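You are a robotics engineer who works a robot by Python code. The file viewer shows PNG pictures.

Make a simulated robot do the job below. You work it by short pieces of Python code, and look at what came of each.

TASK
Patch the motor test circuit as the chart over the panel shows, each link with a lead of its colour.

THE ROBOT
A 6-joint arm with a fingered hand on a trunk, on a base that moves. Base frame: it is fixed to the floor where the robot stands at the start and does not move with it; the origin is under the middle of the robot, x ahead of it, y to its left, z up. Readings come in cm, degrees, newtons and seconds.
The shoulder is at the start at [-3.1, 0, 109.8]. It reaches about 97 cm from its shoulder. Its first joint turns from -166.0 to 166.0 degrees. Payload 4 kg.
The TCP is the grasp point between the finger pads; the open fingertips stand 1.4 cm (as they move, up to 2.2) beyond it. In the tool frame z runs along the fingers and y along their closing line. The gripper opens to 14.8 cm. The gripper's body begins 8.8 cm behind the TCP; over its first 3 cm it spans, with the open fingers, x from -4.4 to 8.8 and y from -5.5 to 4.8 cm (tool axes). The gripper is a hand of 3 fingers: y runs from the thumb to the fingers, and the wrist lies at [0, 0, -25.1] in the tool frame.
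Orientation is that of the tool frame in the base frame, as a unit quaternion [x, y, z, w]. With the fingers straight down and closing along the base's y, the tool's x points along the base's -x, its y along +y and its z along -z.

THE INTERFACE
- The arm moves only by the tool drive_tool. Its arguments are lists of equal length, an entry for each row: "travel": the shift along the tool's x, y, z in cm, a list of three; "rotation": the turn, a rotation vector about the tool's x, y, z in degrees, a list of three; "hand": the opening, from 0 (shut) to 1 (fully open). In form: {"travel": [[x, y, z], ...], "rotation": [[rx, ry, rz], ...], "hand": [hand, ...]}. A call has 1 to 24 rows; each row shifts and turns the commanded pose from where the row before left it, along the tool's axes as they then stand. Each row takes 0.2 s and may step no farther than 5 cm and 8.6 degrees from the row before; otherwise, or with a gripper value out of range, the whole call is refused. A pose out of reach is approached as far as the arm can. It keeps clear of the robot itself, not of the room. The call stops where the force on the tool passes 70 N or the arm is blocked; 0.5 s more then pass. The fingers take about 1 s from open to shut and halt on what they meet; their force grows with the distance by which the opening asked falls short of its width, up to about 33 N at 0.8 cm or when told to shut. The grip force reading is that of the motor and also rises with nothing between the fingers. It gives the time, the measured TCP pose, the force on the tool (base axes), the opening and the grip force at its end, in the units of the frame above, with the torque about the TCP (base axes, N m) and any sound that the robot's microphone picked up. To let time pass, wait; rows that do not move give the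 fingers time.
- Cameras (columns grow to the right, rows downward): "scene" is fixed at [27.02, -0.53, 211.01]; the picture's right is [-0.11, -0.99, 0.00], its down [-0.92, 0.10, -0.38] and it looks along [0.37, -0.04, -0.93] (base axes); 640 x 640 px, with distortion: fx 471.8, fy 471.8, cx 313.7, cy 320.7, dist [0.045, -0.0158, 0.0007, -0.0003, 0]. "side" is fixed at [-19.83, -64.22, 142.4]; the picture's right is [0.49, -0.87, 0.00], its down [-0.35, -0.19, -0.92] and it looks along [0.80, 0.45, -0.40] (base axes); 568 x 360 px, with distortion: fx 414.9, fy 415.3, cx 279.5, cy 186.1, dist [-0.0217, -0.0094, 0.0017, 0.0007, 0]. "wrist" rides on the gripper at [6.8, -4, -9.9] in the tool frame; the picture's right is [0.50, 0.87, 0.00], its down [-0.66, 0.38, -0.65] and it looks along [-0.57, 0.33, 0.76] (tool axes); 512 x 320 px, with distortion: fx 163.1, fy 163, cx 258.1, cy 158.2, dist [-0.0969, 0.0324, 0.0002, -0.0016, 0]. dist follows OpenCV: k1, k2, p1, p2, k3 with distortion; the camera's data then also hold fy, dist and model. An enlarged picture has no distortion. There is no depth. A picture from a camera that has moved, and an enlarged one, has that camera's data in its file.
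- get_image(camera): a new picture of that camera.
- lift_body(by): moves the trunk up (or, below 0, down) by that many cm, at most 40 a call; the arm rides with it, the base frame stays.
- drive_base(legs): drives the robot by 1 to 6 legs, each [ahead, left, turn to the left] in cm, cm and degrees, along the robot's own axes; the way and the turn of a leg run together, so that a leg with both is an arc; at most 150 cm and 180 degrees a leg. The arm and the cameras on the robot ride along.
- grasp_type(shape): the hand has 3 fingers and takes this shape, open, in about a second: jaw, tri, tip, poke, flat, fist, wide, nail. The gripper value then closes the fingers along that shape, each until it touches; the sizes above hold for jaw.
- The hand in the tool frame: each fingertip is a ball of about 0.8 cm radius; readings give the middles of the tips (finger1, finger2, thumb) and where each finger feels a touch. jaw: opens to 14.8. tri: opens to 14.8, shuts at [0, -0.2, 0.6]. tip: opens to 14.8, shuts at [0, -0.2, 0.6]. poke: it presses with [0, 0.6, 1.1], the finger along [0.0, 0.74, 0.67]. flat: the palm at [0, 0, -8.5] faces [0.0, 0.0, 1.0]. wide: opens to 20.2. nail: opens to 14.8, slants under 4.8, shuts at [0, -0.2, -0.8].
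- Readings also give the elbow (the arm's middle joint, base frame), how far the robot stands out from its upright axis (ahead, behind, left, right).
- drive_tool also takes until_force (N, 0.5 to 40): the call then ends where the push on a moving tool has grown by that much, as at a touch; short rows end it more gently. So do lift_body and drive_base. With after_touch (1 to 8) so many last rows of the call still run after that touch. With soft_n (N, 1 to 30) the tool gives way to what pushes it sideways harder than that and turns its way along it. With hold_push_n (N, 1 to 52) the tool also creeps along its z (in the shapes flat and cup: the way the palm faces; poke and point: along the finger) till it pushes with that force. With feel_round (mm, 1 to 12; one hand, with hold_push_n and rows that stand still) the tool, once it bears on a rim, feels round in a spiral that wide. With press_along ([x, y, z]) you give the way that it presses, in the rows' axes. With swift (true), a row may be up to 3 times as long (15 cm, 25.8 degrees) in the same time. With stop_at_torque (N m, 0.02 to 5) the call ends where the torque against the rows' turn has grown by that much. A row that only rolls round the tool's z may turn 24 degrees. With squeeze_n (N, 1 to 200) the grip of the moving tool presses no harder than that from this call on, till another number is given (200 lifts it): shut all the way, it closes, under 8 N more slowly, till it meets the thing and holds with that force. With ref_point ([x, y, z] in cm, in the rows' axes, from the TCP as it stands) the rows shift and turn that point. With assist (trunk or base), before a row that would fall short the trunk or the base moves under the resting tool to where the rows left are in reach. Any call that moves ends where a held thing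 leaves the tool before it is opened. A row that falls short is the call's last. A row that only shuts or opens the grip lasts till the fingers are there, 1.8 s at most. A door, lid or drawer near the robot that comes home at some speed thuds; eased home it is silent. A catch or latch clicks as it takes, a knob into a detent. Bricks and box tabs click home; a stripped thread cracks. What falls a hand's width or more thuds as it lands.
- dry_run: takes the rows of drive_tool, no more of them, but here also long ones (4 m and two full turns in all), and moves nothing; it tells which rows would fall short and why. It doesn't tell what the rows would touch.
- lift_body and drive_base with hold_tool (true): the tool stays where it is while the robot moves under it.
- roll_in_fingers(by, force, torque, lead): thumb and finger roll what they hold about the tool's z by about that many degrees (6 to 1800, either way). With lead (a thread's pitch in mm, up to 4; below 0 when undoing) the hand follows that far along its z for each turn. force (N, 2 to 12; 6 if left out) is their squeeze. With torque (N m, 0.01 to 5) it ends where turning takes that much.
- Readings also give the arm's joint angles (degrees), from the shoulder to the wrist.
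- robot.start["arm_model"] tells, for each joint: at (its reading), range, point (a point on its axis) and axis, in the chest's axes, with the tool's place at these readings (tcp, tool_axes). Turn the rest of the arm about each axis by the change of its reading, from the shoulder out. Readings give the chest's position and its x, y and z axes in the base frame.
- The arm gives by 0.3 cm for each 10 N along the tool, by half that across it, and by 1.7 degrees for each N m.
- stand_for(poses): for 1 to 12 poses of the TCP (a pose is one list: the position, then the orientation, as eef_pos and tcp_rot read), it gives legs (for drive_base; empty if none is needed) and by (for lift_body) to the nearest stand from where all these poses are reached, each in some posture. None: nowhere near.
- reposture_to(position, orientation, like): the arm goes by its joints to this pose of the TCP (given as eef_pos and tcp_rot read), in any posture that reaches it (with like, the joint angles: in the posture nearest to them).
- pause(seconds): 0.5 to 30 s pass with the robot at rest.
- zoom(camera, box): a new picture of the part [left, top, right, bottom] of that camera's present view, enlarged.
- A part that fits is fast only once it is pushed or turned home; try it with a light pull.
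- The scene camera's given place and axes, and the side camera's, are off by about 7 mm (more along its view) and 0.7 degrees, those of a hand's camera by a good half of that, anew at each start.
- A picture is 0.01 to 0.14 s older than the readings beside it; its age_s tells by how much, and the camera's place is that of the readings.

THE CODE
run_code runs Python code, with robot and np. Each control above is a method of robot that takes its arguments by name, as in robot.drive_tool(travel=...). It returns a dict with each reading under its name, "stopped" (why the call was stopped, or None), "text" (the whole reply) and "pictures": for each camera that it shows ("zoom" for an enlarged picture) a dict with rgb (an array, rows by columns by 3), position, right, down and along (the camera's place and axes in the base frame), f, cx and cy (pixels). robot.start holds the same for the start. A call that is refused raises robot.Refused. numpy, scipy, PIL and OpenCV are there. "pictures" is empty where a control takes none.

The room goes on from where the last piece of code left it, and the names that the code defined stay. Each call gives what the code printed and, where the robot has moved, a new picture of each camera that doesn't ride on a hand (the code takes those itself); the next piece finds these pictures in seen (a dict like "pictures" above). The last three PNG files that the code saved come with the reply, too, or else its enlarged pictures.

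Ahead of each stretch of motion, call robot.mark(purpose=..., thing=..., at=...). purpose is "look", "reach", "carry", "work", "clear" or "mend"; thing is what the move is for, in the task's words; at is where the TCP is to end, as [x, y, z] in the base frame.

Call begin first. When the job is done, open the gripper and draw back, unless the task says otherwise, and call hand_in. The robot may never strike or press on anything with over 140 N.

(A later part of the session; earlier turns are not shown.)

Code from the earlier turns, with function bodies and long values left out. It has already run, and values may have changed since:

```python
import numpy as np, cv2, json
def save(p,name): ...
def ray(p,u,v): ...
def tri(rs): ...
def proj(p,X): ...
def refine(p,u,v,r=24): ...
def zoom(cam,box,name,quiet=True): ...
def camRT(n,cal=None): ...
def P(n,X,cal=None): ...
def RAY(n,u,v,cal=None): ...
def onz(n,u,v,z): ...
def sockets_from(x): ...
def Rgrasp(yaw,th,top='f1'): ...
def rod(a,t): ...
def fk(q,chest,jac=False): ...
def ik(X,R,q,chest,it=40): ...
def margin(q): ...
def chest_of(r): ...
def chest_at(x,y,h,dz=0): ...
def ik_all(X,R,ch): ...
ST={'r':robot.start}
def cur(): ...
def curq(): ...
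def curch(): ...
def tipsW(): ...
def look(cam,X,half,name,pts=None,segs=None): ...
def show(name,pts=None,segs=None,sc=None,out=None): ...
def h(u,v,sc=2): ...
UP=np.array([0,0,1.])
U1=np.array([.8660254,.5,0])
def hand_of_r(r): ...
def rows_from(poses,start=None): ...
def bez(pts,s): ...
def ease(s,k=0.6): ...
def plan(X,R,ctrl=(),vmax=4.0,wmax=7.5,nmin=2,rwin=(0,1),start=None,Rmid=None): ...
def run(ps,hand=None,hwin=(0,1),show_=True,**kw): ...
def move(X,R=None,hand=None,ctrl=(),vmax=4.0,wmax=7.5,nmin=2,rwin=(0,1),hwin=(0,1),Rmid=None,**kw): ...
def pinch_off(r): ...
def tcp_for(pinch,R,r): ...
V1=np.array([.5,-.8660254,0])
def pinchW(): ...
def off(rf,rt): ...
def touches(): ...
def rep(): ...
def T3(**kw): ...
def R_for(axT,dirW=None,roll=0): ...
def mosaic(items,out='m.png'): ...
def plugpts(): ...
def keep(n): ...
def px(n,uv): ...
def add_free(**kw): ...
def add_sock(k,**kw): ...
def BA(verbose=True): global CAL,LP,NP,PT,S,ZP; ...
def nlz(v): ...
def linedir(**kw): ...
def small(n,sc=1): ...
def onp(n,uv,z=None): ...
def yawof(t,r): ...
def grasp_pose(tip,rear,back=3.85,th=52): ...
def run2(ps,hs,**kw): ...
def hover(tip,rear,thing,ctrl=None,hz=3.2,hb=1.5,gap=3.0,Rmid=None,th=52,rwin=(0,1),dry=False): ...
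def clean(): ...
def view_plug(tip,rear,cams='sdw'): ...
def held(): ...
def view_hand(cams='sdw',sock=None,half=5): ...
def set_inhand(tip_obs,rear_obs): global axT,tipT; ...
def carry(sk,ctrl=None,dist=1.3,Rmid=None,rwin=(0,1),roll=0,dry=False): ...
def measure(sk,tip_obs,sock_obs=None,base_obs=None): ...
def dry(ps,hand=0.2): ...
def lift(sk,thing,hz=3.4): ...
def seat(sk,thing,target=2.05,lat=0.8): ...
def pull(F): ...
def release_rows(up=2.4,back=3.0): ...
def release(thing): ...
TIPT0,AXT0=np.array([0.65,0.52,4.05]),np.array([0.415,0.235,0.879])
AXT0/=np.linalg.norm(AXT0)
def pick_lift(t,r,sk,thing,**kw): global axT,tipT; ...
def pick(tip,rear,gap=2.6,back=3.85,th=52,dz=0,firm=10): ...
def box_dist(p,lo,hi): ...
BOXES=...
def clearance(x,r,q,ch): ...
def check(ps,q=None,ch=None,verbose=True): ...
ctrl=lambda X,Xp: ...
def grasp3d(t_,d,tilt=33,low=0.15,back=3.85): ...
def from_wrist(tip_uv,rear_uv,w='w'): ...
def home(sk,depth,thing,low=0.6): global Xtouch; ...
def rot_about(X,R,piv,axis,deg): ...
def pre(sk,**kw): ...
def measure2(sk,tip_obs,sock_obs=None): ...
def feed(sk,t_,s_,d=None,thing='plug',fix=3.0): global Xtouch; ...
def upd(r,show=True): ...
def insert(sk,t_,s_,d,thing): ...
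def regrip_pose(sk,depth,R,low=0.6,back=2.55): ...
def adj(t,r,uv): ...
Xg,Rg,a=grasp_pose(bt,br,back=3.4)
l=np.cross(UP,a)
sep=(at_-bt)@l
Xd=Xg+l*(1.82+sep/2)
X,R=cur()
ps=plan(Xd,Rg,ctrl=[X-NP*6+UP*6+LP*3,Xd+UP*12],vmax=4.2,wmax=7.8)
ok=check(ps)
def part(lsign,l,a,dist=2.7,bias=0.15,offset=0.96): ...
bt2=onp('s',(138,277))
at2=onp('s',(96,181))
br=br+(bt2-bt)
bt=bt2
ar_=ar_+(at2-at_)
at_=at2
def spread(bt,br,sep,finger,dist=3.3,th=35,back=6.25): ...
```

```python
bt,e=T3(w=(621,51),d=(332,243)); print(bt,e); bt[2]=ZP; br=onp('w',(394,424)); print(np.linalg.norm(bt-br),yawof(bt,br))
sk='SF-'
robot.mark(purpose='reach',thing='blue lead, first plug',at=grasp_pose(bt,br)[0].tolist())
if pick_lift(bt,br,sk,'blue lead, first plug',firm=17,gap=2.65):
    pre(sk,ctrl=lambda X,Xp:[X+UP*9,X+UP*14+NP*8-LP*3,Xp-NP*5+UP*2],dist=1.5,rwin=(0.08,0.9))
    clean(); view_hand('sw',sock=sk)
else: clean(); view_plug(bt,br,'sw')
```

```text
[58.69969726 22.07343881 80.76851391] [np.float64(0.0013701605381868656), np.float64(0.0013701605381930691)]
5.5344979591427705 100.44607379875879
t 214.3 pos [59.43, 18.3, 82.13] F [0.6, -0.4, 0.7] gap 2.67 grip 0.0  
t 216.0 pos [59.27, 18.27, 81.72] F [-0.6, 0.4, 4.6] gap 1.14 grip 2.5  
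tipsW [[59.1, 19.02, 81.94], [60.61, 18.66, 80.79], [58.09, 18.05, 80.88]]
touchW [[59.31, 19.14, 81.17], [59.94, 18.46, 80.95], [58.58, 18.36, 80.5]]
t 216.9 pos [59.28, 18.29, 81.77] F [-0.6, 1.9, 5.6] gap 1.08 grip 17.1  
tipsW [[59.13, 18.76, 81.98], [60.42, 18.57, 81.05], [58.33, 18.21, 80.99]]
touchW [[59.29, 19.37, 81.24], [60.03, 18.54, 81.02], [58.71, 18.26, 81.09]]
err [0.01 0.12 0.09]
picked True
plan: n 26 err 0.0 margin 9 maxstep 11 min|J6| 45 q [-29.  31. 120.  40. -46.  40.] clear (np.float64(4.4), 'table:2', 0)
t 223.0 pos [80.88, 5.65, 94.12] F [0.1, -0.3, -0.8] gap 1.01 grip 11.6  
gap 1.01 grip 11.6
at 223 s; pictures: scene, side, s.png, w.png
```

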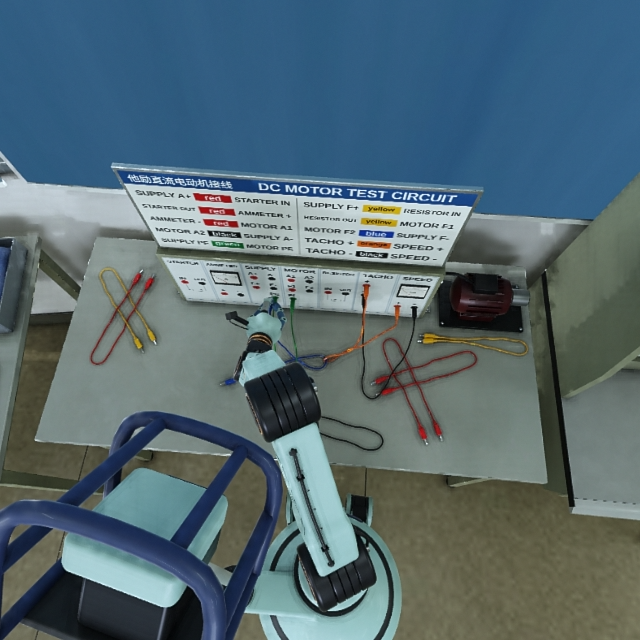

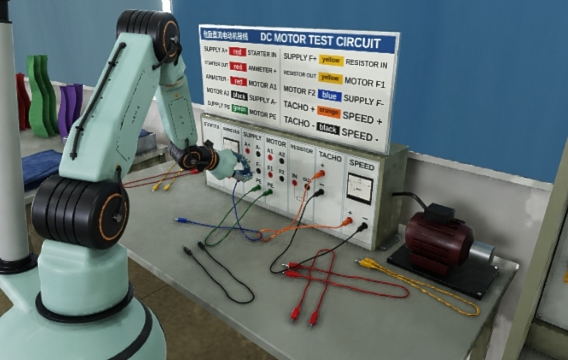

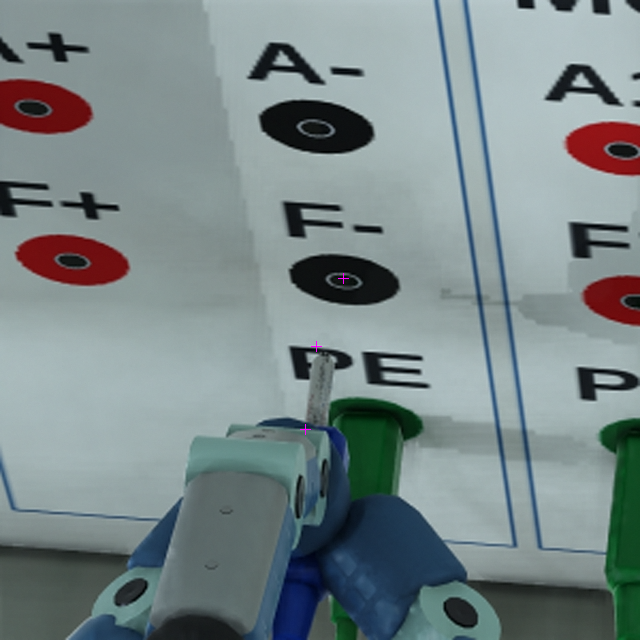

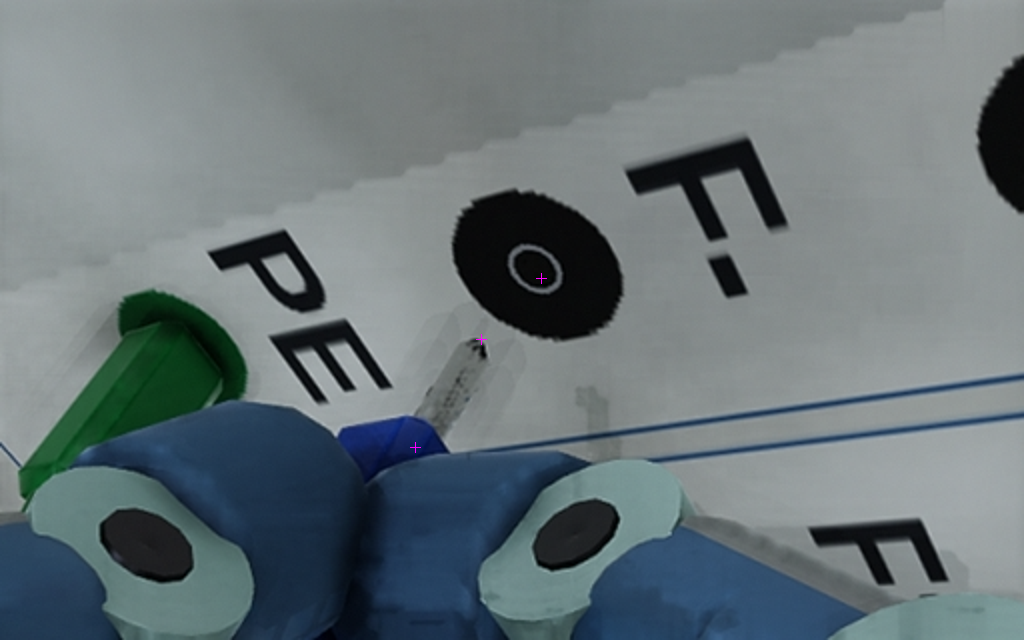

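```python
ok=insert(sk,*measure2(sk,dict(s=(324,350),w=(482,341)),dict(s=(345,280),w=(536,269))),'blue plug'); print(ok)
clean()
if ok: release('blue plug in SUPPLY F-')
else: look('wrist',S[sk]-NP*1,5,'w')
look('side',[67,7,82],18,'d');
```

```text
tip-sock [-1.43  0.19  0.1 ] res [0.05 0.05] [0.06 0.06] dev [ 0.09  0.02 -0.13] behind 3.91 dir(l,z) [-3.1 -3.7]
feed: depth [ 1.   -0.14 -0.02] F [-5.9  0.9  1.9] stop False gap 1.15 tips [[-2.74, -0.06, 0.95], [-2.84, -1.19, 0.21], [-2.94, 0.89, 0.3]]
regrip shift [-0.4   0.07 -0.69]
t 227.9 pos [82.74, 4.86, 93.0] F [0.6, -0.6, -0.8] gap 2.56 grip 0.0  
t 229.4 pos [82.89, 4.85, 93.06] F [1.6, -0.4, 1.7] gap 1.03 grip 21.9  
tips [[-2.31, 0.16, 0.87], [-2.77, -1.02, -0.46], [-3.06, 1.09, -0.53]]
t 231.1 pos [83.73, 4.81, 93.29] F [-11.4, 2.8, 1.7] gap 1.01 grip 23.5 ['heard: snap'] 
depth [1.75 0.12 0.08] F [-11.7   0.5   1.7]
t 232.9 pos [83.6, 4.76, 93.2] F [4.2, 0.5, 2.7] gap 0.97 grip 23.2  
pull depth [ 1.63  0.05 -0.01] F [4.  1.3 2.7]
True
t 235.9 pos [80.71, 5.12, 95.49] F [-0.4, 0.9, 0.1] gap 2.97 grip 0.2
at 236 s; pictures: scene, side, d.png
```

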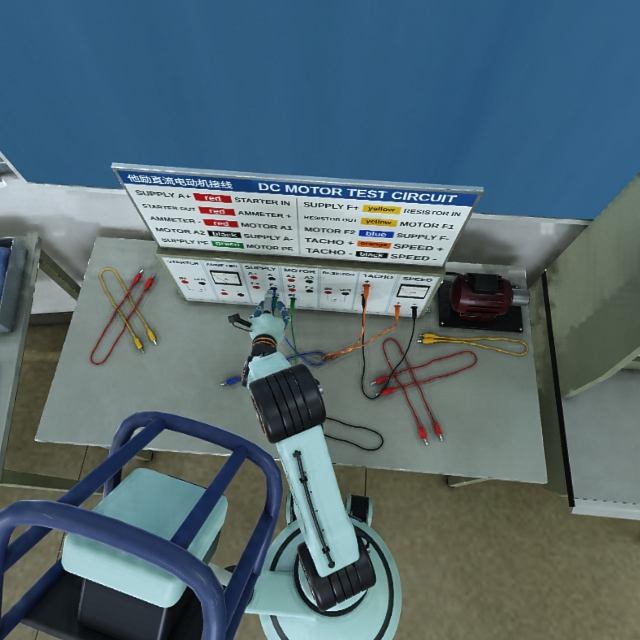

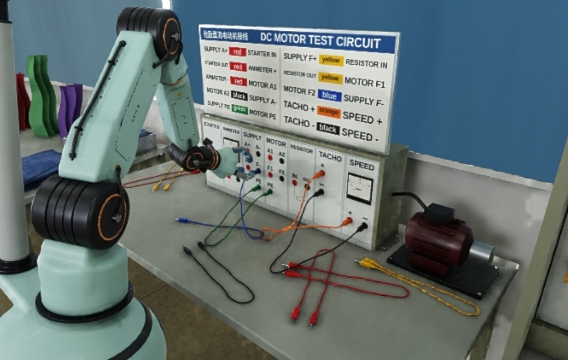

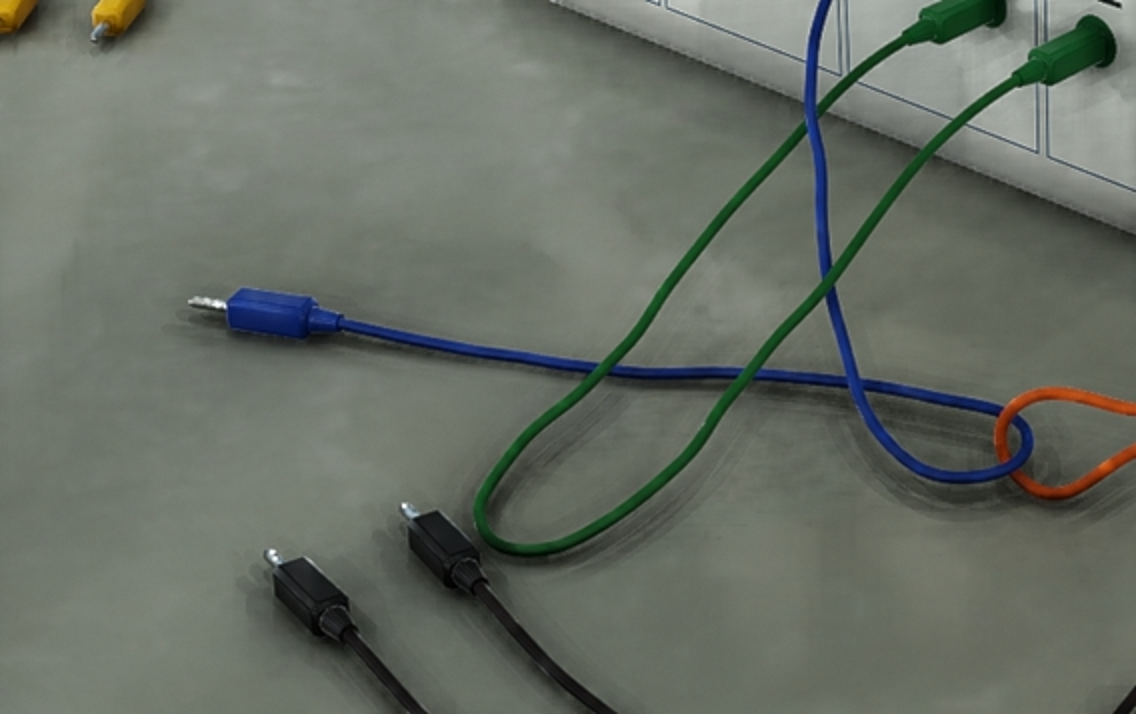

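```python
def W3(n,l,z): return NP*n+LP*l+UP*z
bt,br=onp('d',(188,302)),onp('d',(343,323)); print(nlz(bt),yawof(bt,br),np.linalg.norm(bt-br),nlz(onp('d',(510,550),80.5)))
X,R=cur(); Xg,Rg,a=grasp_pose(bt,br)
hover(bt,br,'blue lead, second plug',ctrl=[X-NP*6+UP*5+LP*4,Xg+UP*16+a*1],hb=0.5,gap=2.6)
clean(); view_plug(bt,br,'w')
```

```text
[58.2804982  33.70585735 80.72509026] 104.6632260120971 5.663434449237781 [55.37940111 13.76824429 80.5       ]
plan: n 19 err 0.0 margin 15 maxstep 12 min|J6| 42 q [ -13.   44.  100. -121.  -61.   91.] clear (np.float64(6.9), 'table:2', 18)
t 240.2 pos [64.7, 17.41, 85.08] F [1.0, -0.1, -0.6] gap 2.42 grip 0.0
at 240 s; pictures: scene, side, w.png
```

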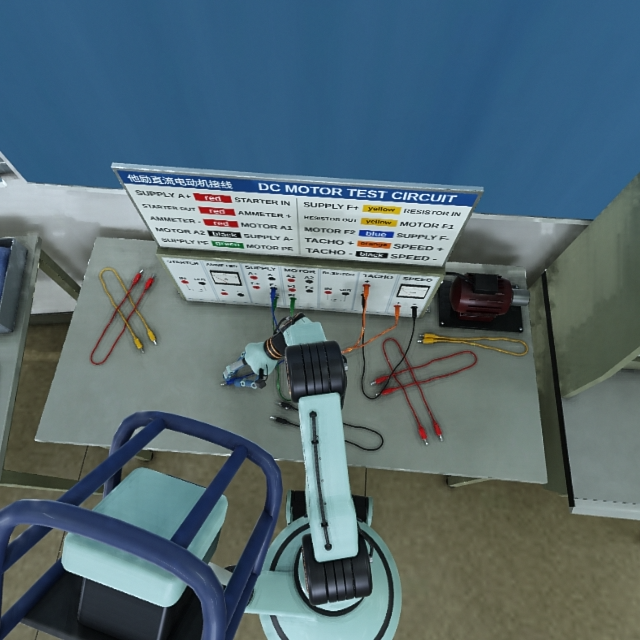

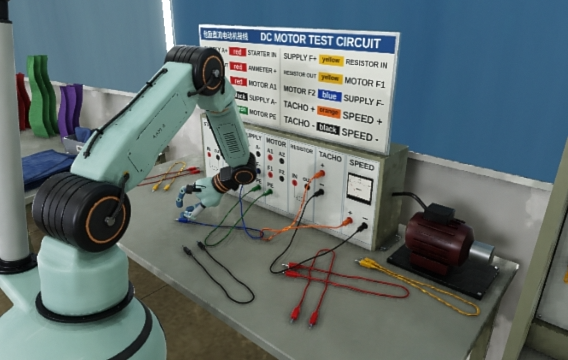

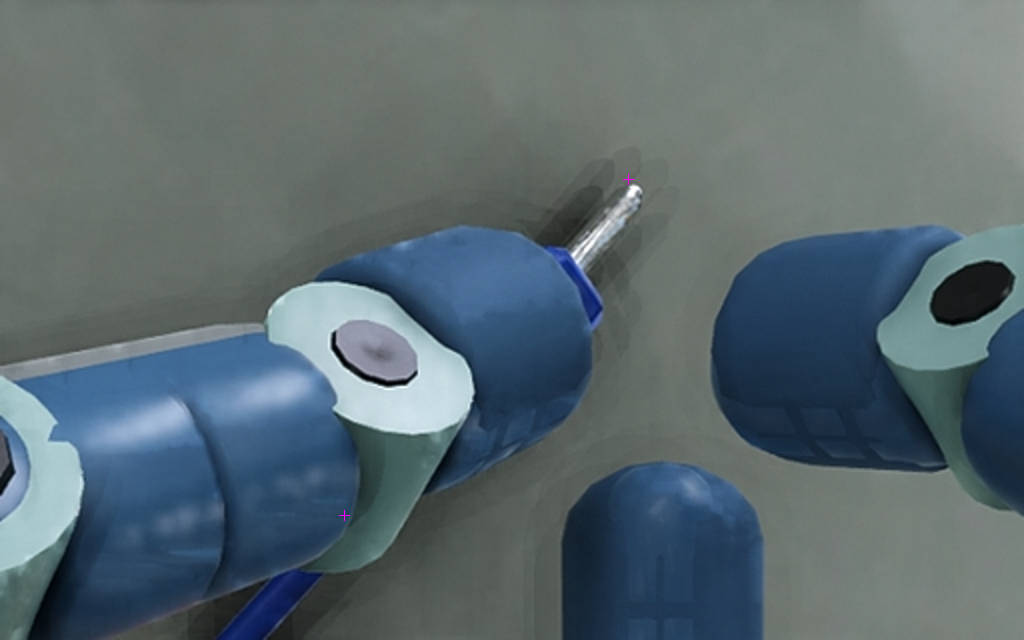

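```python
print(ST['r']['fingertips'])
bt,br=adj(bt,br,(638,187))
sk='MF2'; tipT,axT=TIPT0.copy(),AXT0.copy()
Xg,Rg,a=grasp_pose(bt,br); Ri=R_for(axT); Xp=S[sk]-NP*1.5-Ri@tipT
ctrl=[Xg+UP*9,W3(40,30,94),W3(38,8,97),W3(58,8,104),Xp-NP*7+UP*3]
ps=plan(Xp,Ri,ctrl,vmax=3.6,wmax=7.2,rwin=(0.42,0.95),start=(Xg,Rg)); check(ps); print([nlz(p[0]).round(0).tolist() for p in ps[::2]])
```

```text
[[1.29, 0.74, 0.3], [-1.15, 0.68, 0.29], [-0.04, -1.51, 0.37]]
adj [0.16 0.1  0.  ]
plan: n 40 err 0.0 margin 1 maxstep 11 min|J6| 46 q [-16.  28. 127.  22. -46.  50.] clear (np.float64(4.2), 'table:2', 0)
[[60.0, 30.0, 82.0], [60.0, 30.0, 84.0], [59.0, 30.0, 85.0], [57.0, 30.0, 87.0], [55.0, 29.0, 89.0], [52.0, 27.0, 91.0], [50.0, 25.0, 92.0], [49.0, 23.0, 94.0], [48.0, 20.0, 95.0], [49.0, 17.0, 96.0], [50.0, 15.0, 98.0], [53.0, 13.0, 98.0], [57.0, 11.0, 99.0], [61.0, 11.0, 99.0], [65.0, 10.0, 98.0], [69.0, 10.0, 97.0], [72.0, 11.0, 97.0], [74.0, 11.0, 96.0], [76.0, 11.0, 95.0], [78.0, 11.0, 94.0]]
at 240 s; pictures: none, as the robot has not moved
```

```python
def release_rows(up=2.4,back=3.0):
    X,R=cur()
    ps=[(X,R),(X+UP*0.1,R),(X-NP*0.4+UP*0.4,R),(X-NP*1.3+UP*1.2,R),(X-NP*back+UP*up,R)]
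    return ps,[2.3/14.8]*4+[2.7/14.8]
def rad(): return [round(float(np.hypot(t[0],t[1])),2) for t in ST['r']['fingertips']]
X,R=cur(); r=run2([(X-UP*0.4,R),(X-UP*0.8,R)],[3.0/14.8]*2,squeeze_n=200); print(rad())
ctrl=lambda X,Xp:[X+UP*9,W3(42,30,96),W3(42,8,100),W3(62,8,105),Xp-NP*7+UP*3]
ps=plan(Xp,Ri,ctrl(Xg,Xp),vmax=3.6,wmax=7.2,rwin=(0.47,0.97),start=(Xg,Rg)); ok=check(ps)
if ok and min(rad())>1.95 and pick_lift(bt,br,sk,'blue lead, second plug',firm=17,gap=3.0):
    pre(sk,ctrl=ctrl,dist=1.5,rwin=(0.47,0.97))
    clean(); view_hand('sw',sock=sk)
else: clean(); view_plug(bt,br,'sw')
```

```text
t 240.9 pos [64.71, 17.61, 84.06] F [0.1, 0.2, 0.2] gap 2.89 grip 0.0  
[2.27, 2.43, 2.3]
plan: n 42 err 0.0 margin 8 maxstep 11 min|J6| 45 q [-16.  28. 127.  22. -46.  50.] clear (np.float64(4.2), 'table:2', 0)
t 241.9 pos [64.7, 18.18, 82.32] F [-0.6, -0.5, 0.4] gap 2.9 grip 0.0  
t 243.6 pos [64.74, 17.96, 81.76] F [-2.0, 0.5, 9.6] gap 1.07 grip 3.4  
tipsW [[64.53, 18.75, 82.02], [65.97, 18.39, 80.9], [63.67, 17.8, 80.99]]
touchW [[64.48, 19.1, 81.21], [65.51, 18.24, 80.83], [63.89, 18.04, 80.38]]
t 244.4 pos [64.77, 17.97, 81.75] F [-1.6, 1.3, 7.8] gap 0.98 grip 16.9  
tipsW [[64.56, 18.75, 82.01], [65.86, 18.37, 81.08], [63.87, 17.75, 81.1]]
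touchW [[64.45, 19.21, 81.36], [65.36, 18.26, 81.07], [64.25, 17.92, 81.04]]
err [-0.09  0.02  0.07]
picked True
plan: n 43 err 0.0 margin 8 maxstep 11 min|J6| 45 q [-16.  28. 127.  22. -46.  50.] clear (np.float64(4.3), 'table:2', 0)
t 254.2 pos [78.84, -4.49, 94.14] F [0.1, -0.1, 0.3] gap 0.98 grip 11.5  
gap 0.98 grip 11.5
at 254 s; pictures: scene, side, s.png, w.png
```

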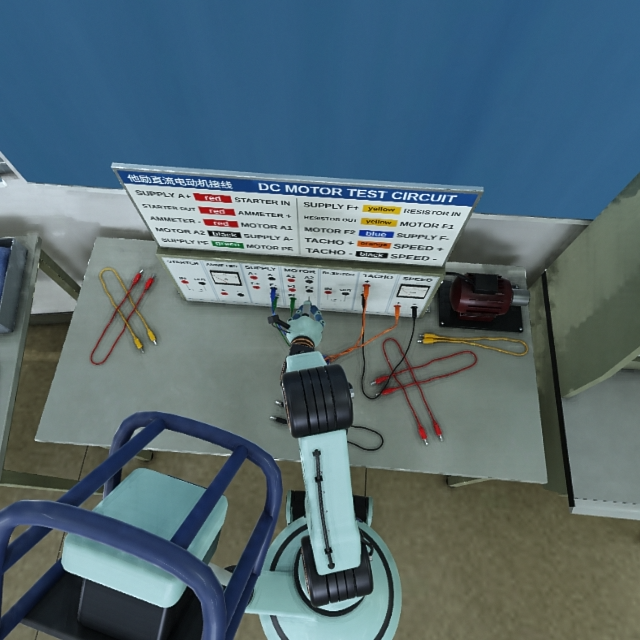

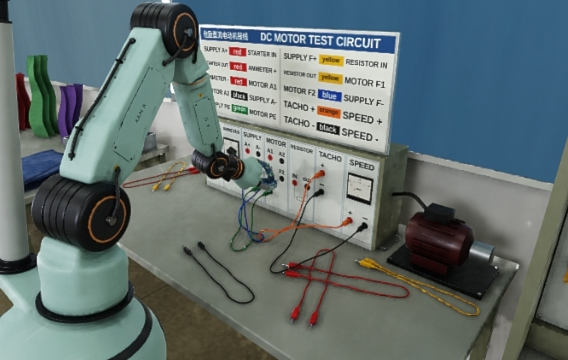

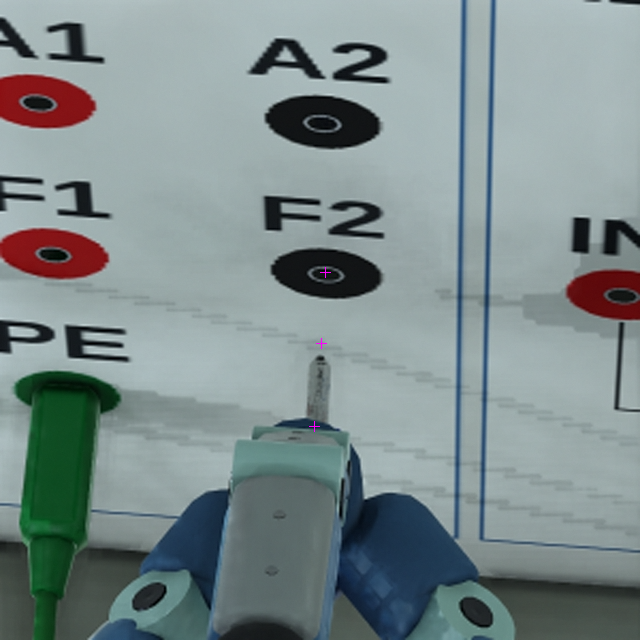

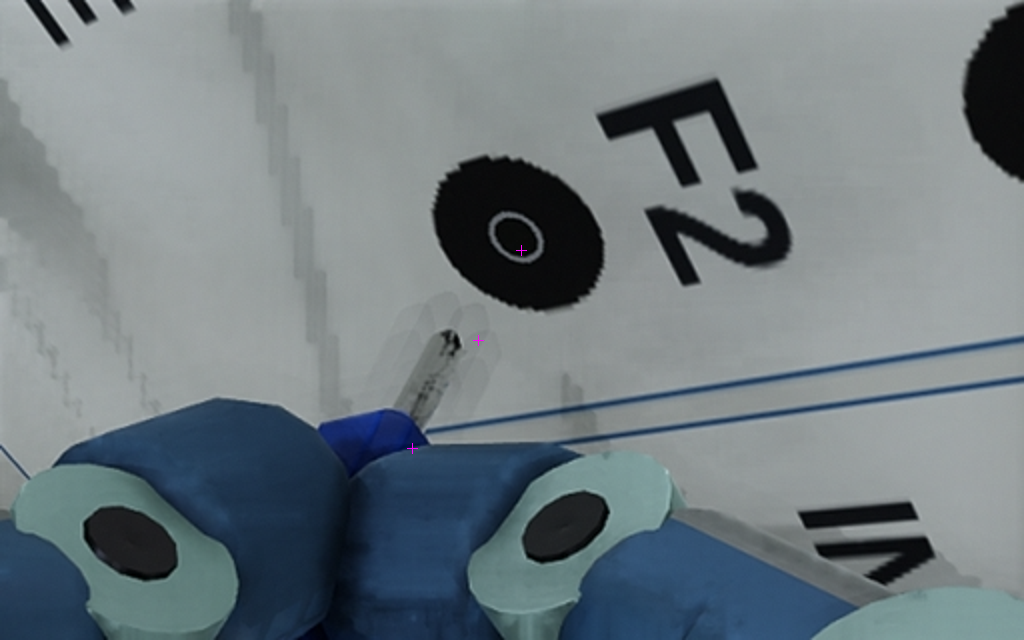

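```python
ok=insert(sk,*measure2(sk,dict(s=(320,355),w=(453,332)),dict(s=(327,274),w=(516,237))),'blue plug'); print(ok)
clean()
if ok: release('blue plug in MOTOR F2')
else: look('wrist',S[sk]-NP*1,5,'w')
look('side',W3(72,8,86),24,'d'); look('scene',W3(76,-28,80.7),11,'s');
```

```text
tip-sock [-1.52 -0.01 -0.08] res [0.08 0.08] [0.08 0.08] dev [ 0.09  0.03 -0.12] behind 3.88 dir(l,z) [ 0.5 -6.7]
feed: depth [ 1.08  0.13 -0.  ] F [-4.5 -0.5  1.2] stop False gap 1.07 tips [[-2.53, 0.36, 0.95], [-2.6, -0.83, 0.22], [-2.73, 1.22, 0.17]]
regrip shift [-0.44 -0.26 -0.72]
t 258.9 pos [81.12, -5.17, 92.99] F [0.0, 0.2, -0.3] gap 2.61 grip 0.0  
t 260.6 pos [81.07, -5.16, 93.03] F [2.4, 0.8, 3.3] gap 1.19 grip 23.7  
tips [[-2.25, -0.08, 0.84], [-2.77, -0.86, -0.21], [-2.87, 0.98, -0.58]]
t 262.1 pos [81.86, -5.38, 93.32] F [-6.5, 2.0, 2.9] gap 1.23 grip 24.0 ['heard: snap'] 
depth [ 1.82 -0.06  0.14] F [-6.8  0.7  2.9]
t 263.6 pos [81.63, -5.36, 93.17] F [3.7, -1.9, 4.6] gap 1.16 grip 23.8  
pull depth [ 1.59 -0.09 -0.01] F [ 4.  -1.1  4.6]
True
t 266.5 pos [78.68, -4.54, 95.42] F [0.6, 0.2, -0.8] gap 2.64 grip 0.1
at 267 s; pictures: scene, side, d.png, s.png
```

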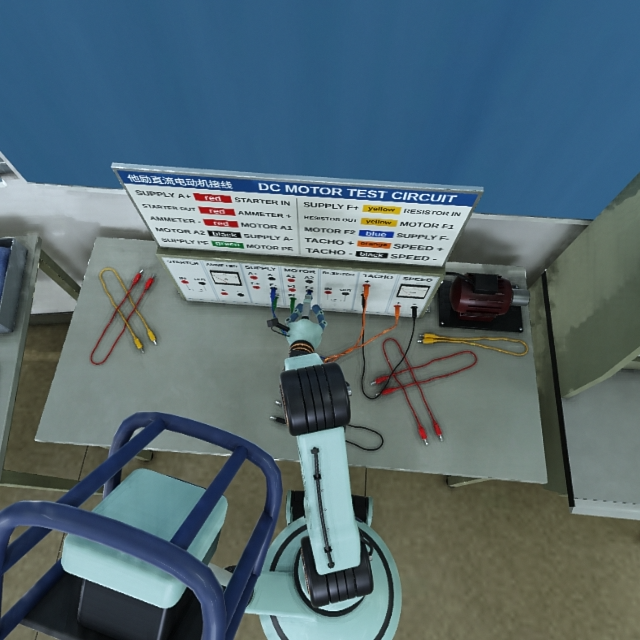

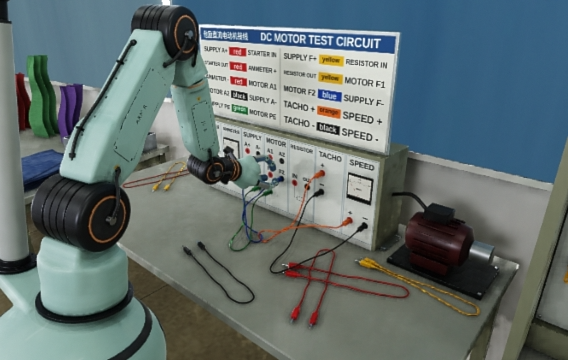

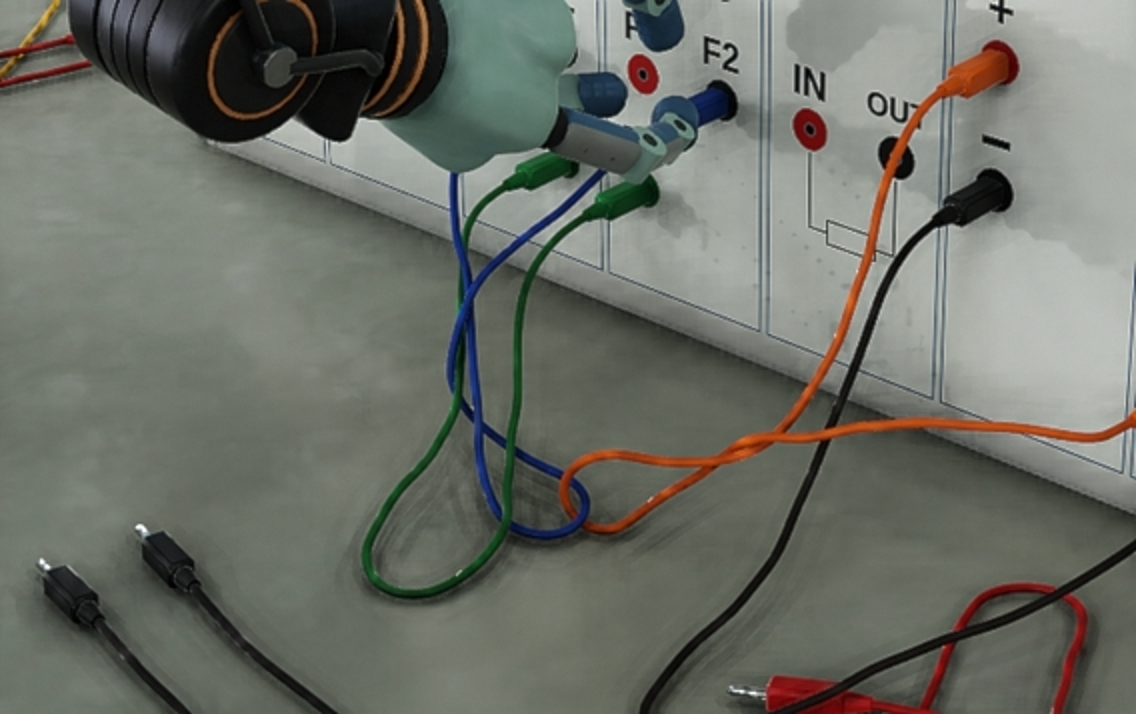

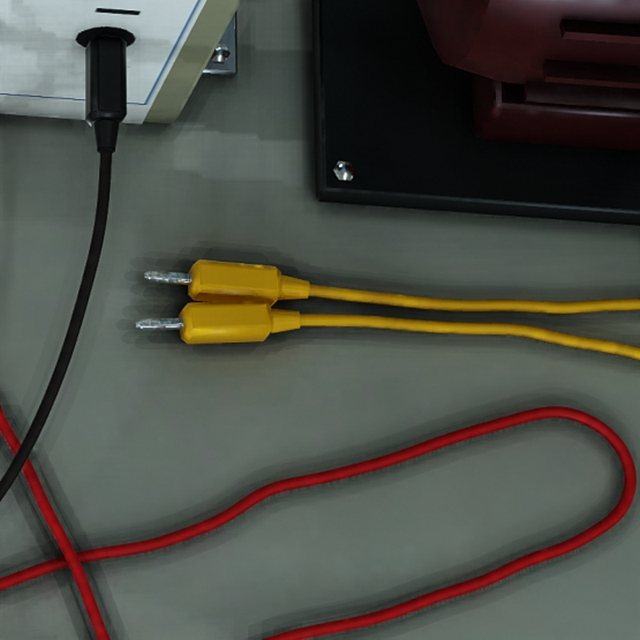

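```python
at_,ar_=onp('s',(144,275)),onp('s',(309,290)); bt,br=onp('s',(136,324)),onp('s',(301,319))
print(nlz(at_),nlz(ar_),nlz(bt),nlz(br),yawof(bt,br))
print('plate',nlz(onp('s',(320,190),81.6)),nlz(onp('s',(640,212),81.6)),'body',nlz(onp('s',(560,95),89)))
for uv in [(520,305),(520,331),(630,307),(630,353),(555,412),(400,450)]: print(uv,nlz(onp('s',uv,80.3)).round(1))
BOXES['motor']=([84,-56,80],[104,-30,99]); BOXES['plate']=([80.5,-56,80],[104,-28,81.8])
clean(); look('scene',W3(75,-40,80.7),12,'s2');
```

```text
[ 77.67206615 -21.61471873  80.72509026] [ 77.57461869 -27.24030621  80.72509026] [ 75.85953233 -21.33637539  80.72509026] [ 76.49275025 -26.94812869  80.72509026] 85.21214465447653
plate [ 80.93949549 -27.46906768  81.6       ] [ 81.00228015 -38.37737082  81.6       ] body [ 81.80956559 -33.48602728  89.        ]
(520, 305) [ 77.8 -34.5  80.3]
(520, 331) [ 76.8 -34.5  80.3]
(630, 307) [ 78.  -38.3  80.3]
(630, 353) [ 76.3 -38.2  80.3]
(555, 412) [ 74.  -35.6  80.3]
(400, 450) [ 72.2 -30.3  80.3]
at 267 s; pictures: s2.png
```

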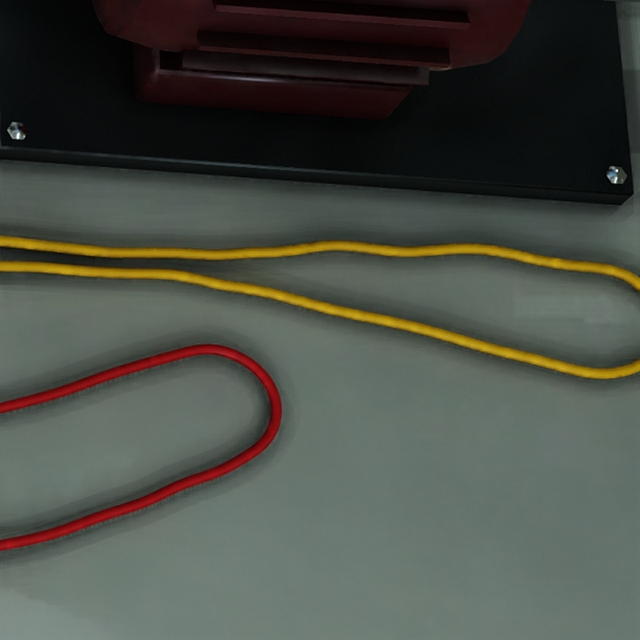

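```python
print(BOXES)
clean()
look('scene',W3(62,-20,80.5),34,'s')
look('scene',W3(76,-35,80.5),18,'s2')
look('side',W3(70,-25,80.5),28,'d')
```

```text
{'panel': ([np.float64(83.57567582680534), -24, 80], [np.float64(99.57567582680534), 50, 106]), 'chart': ([np.float64(86.57567582680534), -24, 105], [np.float64(90.57567582680534), 50, 138]), 'motor': ([84, -56, 80], [104, -30, 99]), 'plate': ([80.5, -56, 80], [104, -28, 81.8])}
at 267 s; pictures: s.png, s2.png, d.png
```

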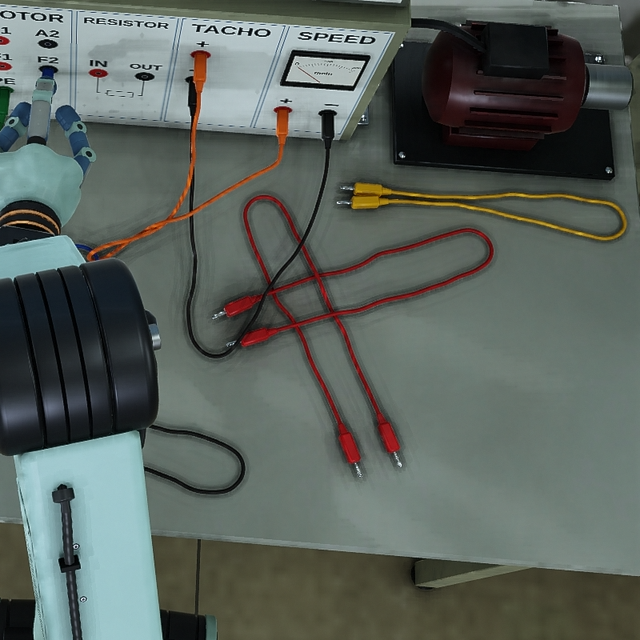

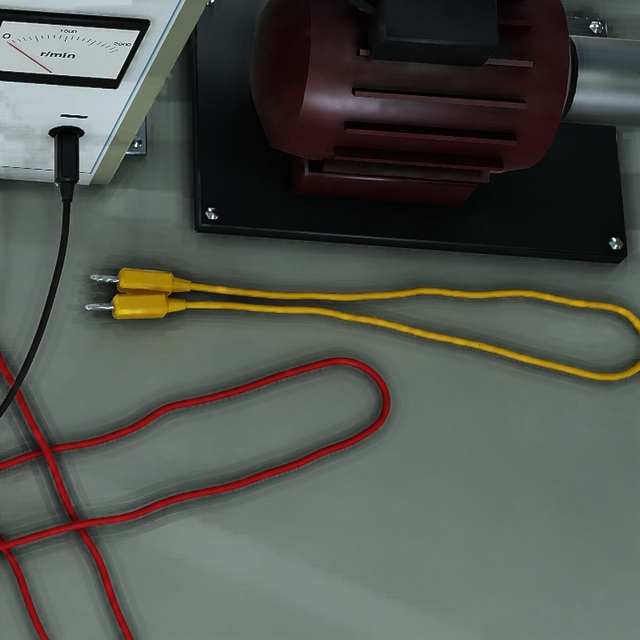

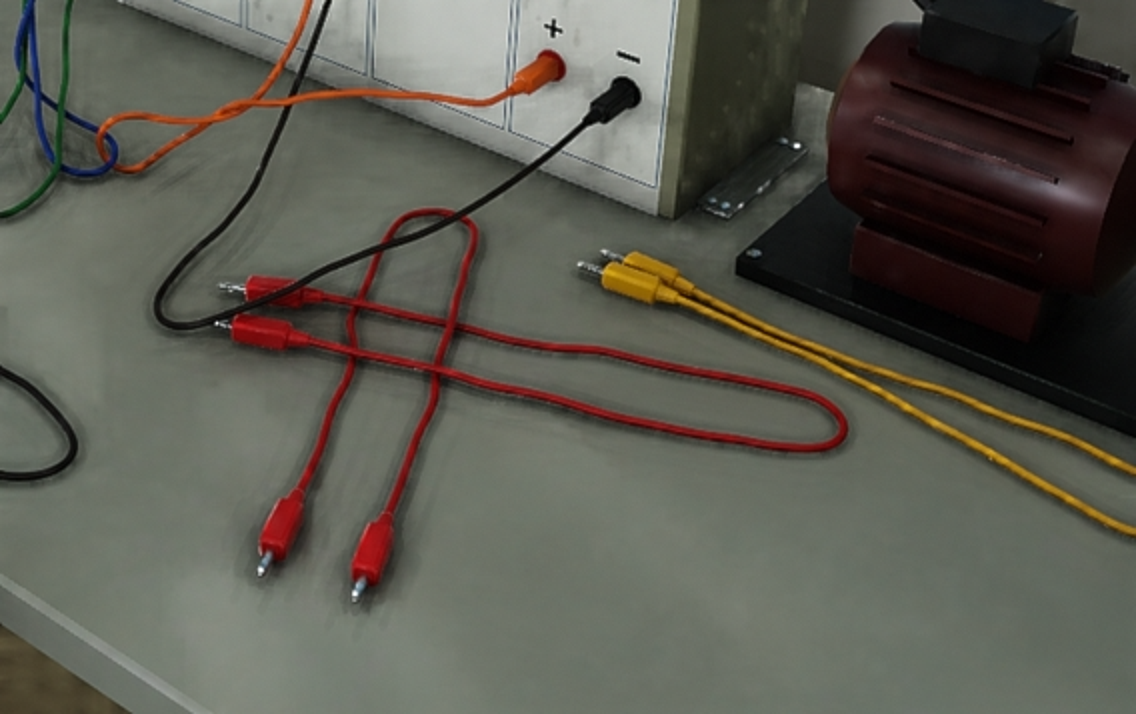

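```python
clean()
look('scene',W3(60.5,-12,80.5),9,'s')
look('side',W3(60.5,-12,80.5),10,'d')
robot.get_image(camera='scene')
look('scene',W3(62,20,80.5),45,'s2')
```

```text
at 267 s; pictures: s.png, d.png, s2.png
```

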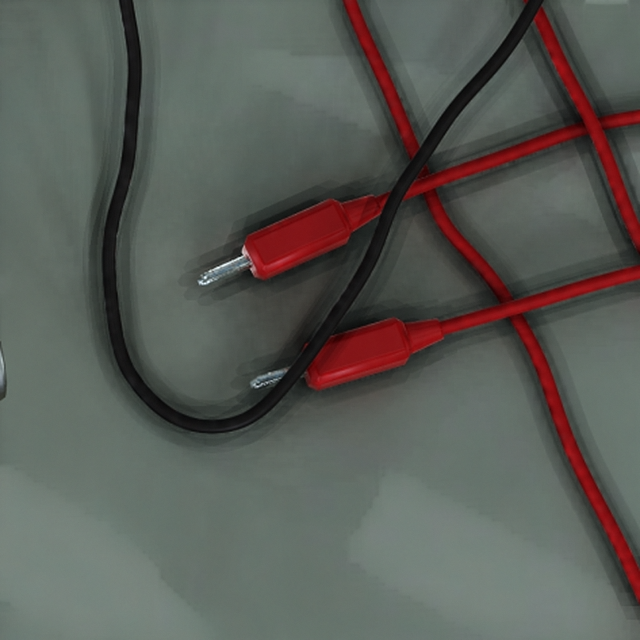

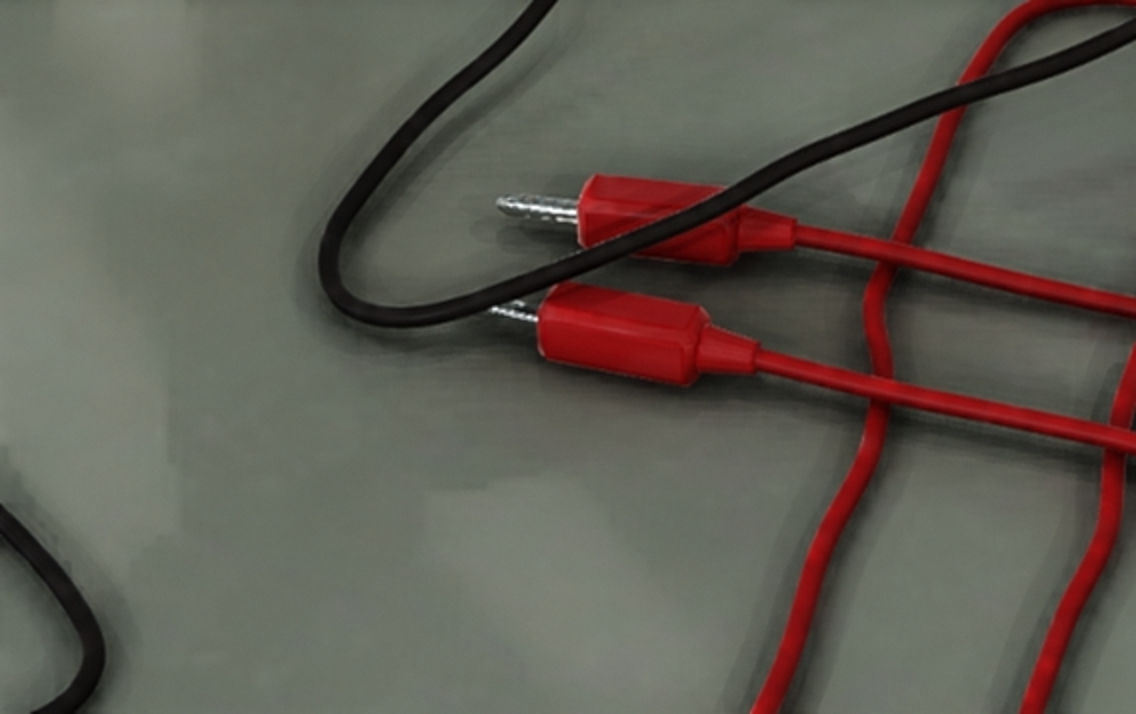

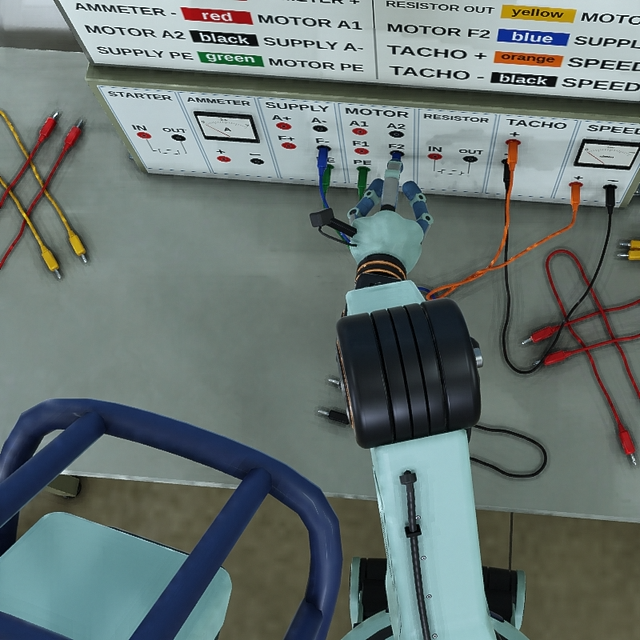

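```python
r2b_t=onp('s',(251,384)); r2b_r,e=T3(s=(442,330),d=(756,357)); print(nlz(r2b_t).round(2),nlz(r2b_r).round(2),e,np.linalg.norm(r2b_t-r2b_r),yawof(r2b_t,r2b_r))
r2a_t,e=T3(s=(198,281),d=(497,205)); r2a_r,e2=T3(s=(381,206),d=(796,233)); print(nlz(r2a_t).round(2),nlz(r2a_r).round(2),e,e2,np.linalg.norm(r2a_t-r2a_r))
sp=[(220,425),(270,402),(310,350),(345,300),(380,240),(410,180),(460,105),(530,10)]
dp=np.array([(330,290),(360,313),(400,318),(450,308),(500,293),(550,274),(600,255),(650,234),(700,214),(750,187),(800,160),(850,139),(900,117),(950,98),(1000,83),(1050,66),(1100,44),(1130,30)],float)
dd=np.concatenate([np.linspace(dp[i],dp[i+1],10,endpoint=False) for i in range(len(dp)-1)])
for s_ in sp:
    res=[T3(s=s_,d=tuple(q)) for q in dd]; i=int(np.argmin([np.sum(np.abs(e)) for p,e in res])); print(s_,nlz(res[i][0]).round(2),np.round(res[i][1],2))
Xg,Rg,a=grasp_pose(r2b_t,r2b_r)
print('tips at grasp',[nlz(Xg+Rg@np.array(t)).round(2) for t in ST['r']['fingertips']])
print(ST['r']['fingertips'],rad(),curq().round(0))
ps=hover(r2b_t,r2b_r,'red',dry=True,hz=1.3,hb=3.5,ctrl=[cur()[0]-NP*8+UP*4,Xg+UP*12-a*7])
```

```text
[59.07 -9.75 80.73] [ 60.96 -14.97  80.91] [np.float64(0.03456008747352139), np.float64(0.0345600874735184)] 5.555853012457394 98.63797644870539
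[61.89 -8.16 80.59] [ 64.38 -13.2   80.94] [np.float64(0.04853887198022602), np.float64(0.04853887198021316)] [np.float64(0.03497126734442857), np.float64(0.0349712673444276)] 5.633974255822239
(220, 425) [57.88 -8.94 80.6 ] [0.01 0.01]
(270, 402) [ 58.5  -10.24  81.15] [0. 0.]
(310, 350) [ 59.95 -11.25  81.56] [0.01 0.01]
(345, 300) [ 61.35 -12.14  82.  ] [0.02 0.02]
(380, 240) [ 63.   -13.01  82.49] [0.02 0.02]
(410, 180) [ 64.67 -13.75  82.91] [0.02 0.02]
(460, 105) [ 66.76 -15.    83.5 ] [0.01 0.01]
(530, 10) [ 69.42 -16.78  84.32] [0.01 0.01]
tips at grasp [array([ 59.88, -11.8 ,  83.  ]), array([ 62.12, -12.97,  80.49]), array([ 58.7 , -14.13,  80.47])]
[[1.74, 1.08, 0.47], [-1.82, 0.99, 0.55], [0.01, -2.12, 0.62]] [2.05, 2.07, 2.12] [-16.  28. 129.  21. -55.  52.]
plan: n 19 err 0.0 margin 9 maxstep 16 min|J6| 54 q [  35.   58.   75. -149.  -89.   79.] clear (np.float64(5.0), 'table:2', 18)
at 267 s; pictures: none, as the robot has not moved
```

```python
for c in ['scene','side']:
    p=robot.get_image(camera=c)['pictures'][c]; print(c,nlz(np.array(p['position'])).round(1)); save(p,c+'_full.png')
print({k:v for k,v in ST['r'].items() if k not in('pictures','text')})
print(AXT0,TIPT0,V1,U1)
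print(robot.start['arm_model'])
```

```text
scene [ 26.6   4.7 211. ]
side [ -6.9 -66.9 142.4]
{'stopped': None, 't': 266.5, 'eef_pos': [78.68, -4.54, 95.42], 'tcp_rot': [0.819, 0.132, 0.521, 0.202], 'contact_force': [0.6, 0.2, -0.8], 'torque': [0.0, 0.05, 0.01], 'finger_gap': 2.64, 'grip_force': 0.1, 'shape': 'jaw', 'fingertips': [[1.74, 1.08, 0.47], [-1.82, 0.99, 0.55], [0.01, -2.12, 0.62]], 'joint angles': [-16.4, 28.3, 0.0, 129.1, 20.7, -55.4, 51.9], 'elbow': [43.79, -2.07, 137.76], "joints allow a turn about the tool's z of": [120.0, -220.0], 'trunk travel left (down, up)': [-25.0, 6.7], 'robot x, y, heading': [21.57, -3.67, -10.8], 'stands out': [58.5, 29.3, 34.9, 26.0], 'chest position': [15.64, -3.03, 110.27], 'chest axes': [[0.9702, -0.1871, -0.1542], [0.1894, 0.9819, 0.0], [0.1514, -0.0292, 0.988]]}
[0.41498112 0.23498931 0.87896001] [0.65 0.52 4.05] [ 0.5       -0.8660254  0.       ] [0.8660254 0.5       0.       ]
{'at': [-6.75, -10.27, 0.0, 96.25, -1.04, 85.2, -83.24], 'range': [[-164.0, 164.0], [-84.0, 118.0], [0.0, 0.0], [2.0, 147.0], [-164.0, 164.0], [-115.0, 115.0], [-172.0, 172.0]], 'point': [[3.0, 0.0, -16.75], [3.0, 0.0, 0.0], [1.01, -0.24, 11.05], [0.09, -0.34, 37.52], [10.78, 0.92, 42.09], [34.06, 3.68, 43.73], [35.14, 3.68, 36.82]], 'axis': [[0.0, 0.0, -1.0], [-0.1176, 0.9931, 0.0], [0.0, 0.0, 0.0], [-0.1176, 0.9931, 0.0], [0.9906, 0.1173, 0.0701], [-0.1163, 0.993, -0.0182], [0.1544, 0.0, -0.988]], 'slides': [False, False, False, False, False, False, False], 'tcp': [37.93, 3.68, 18.96], 'tool_axes': [[-0.988, 0.0, -0.1544], [0.0, 1.0, 0.0], [0.1544, 0.0, -0.988]]}
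at 267 s; pictures: scene_full.png, side_full.png
```

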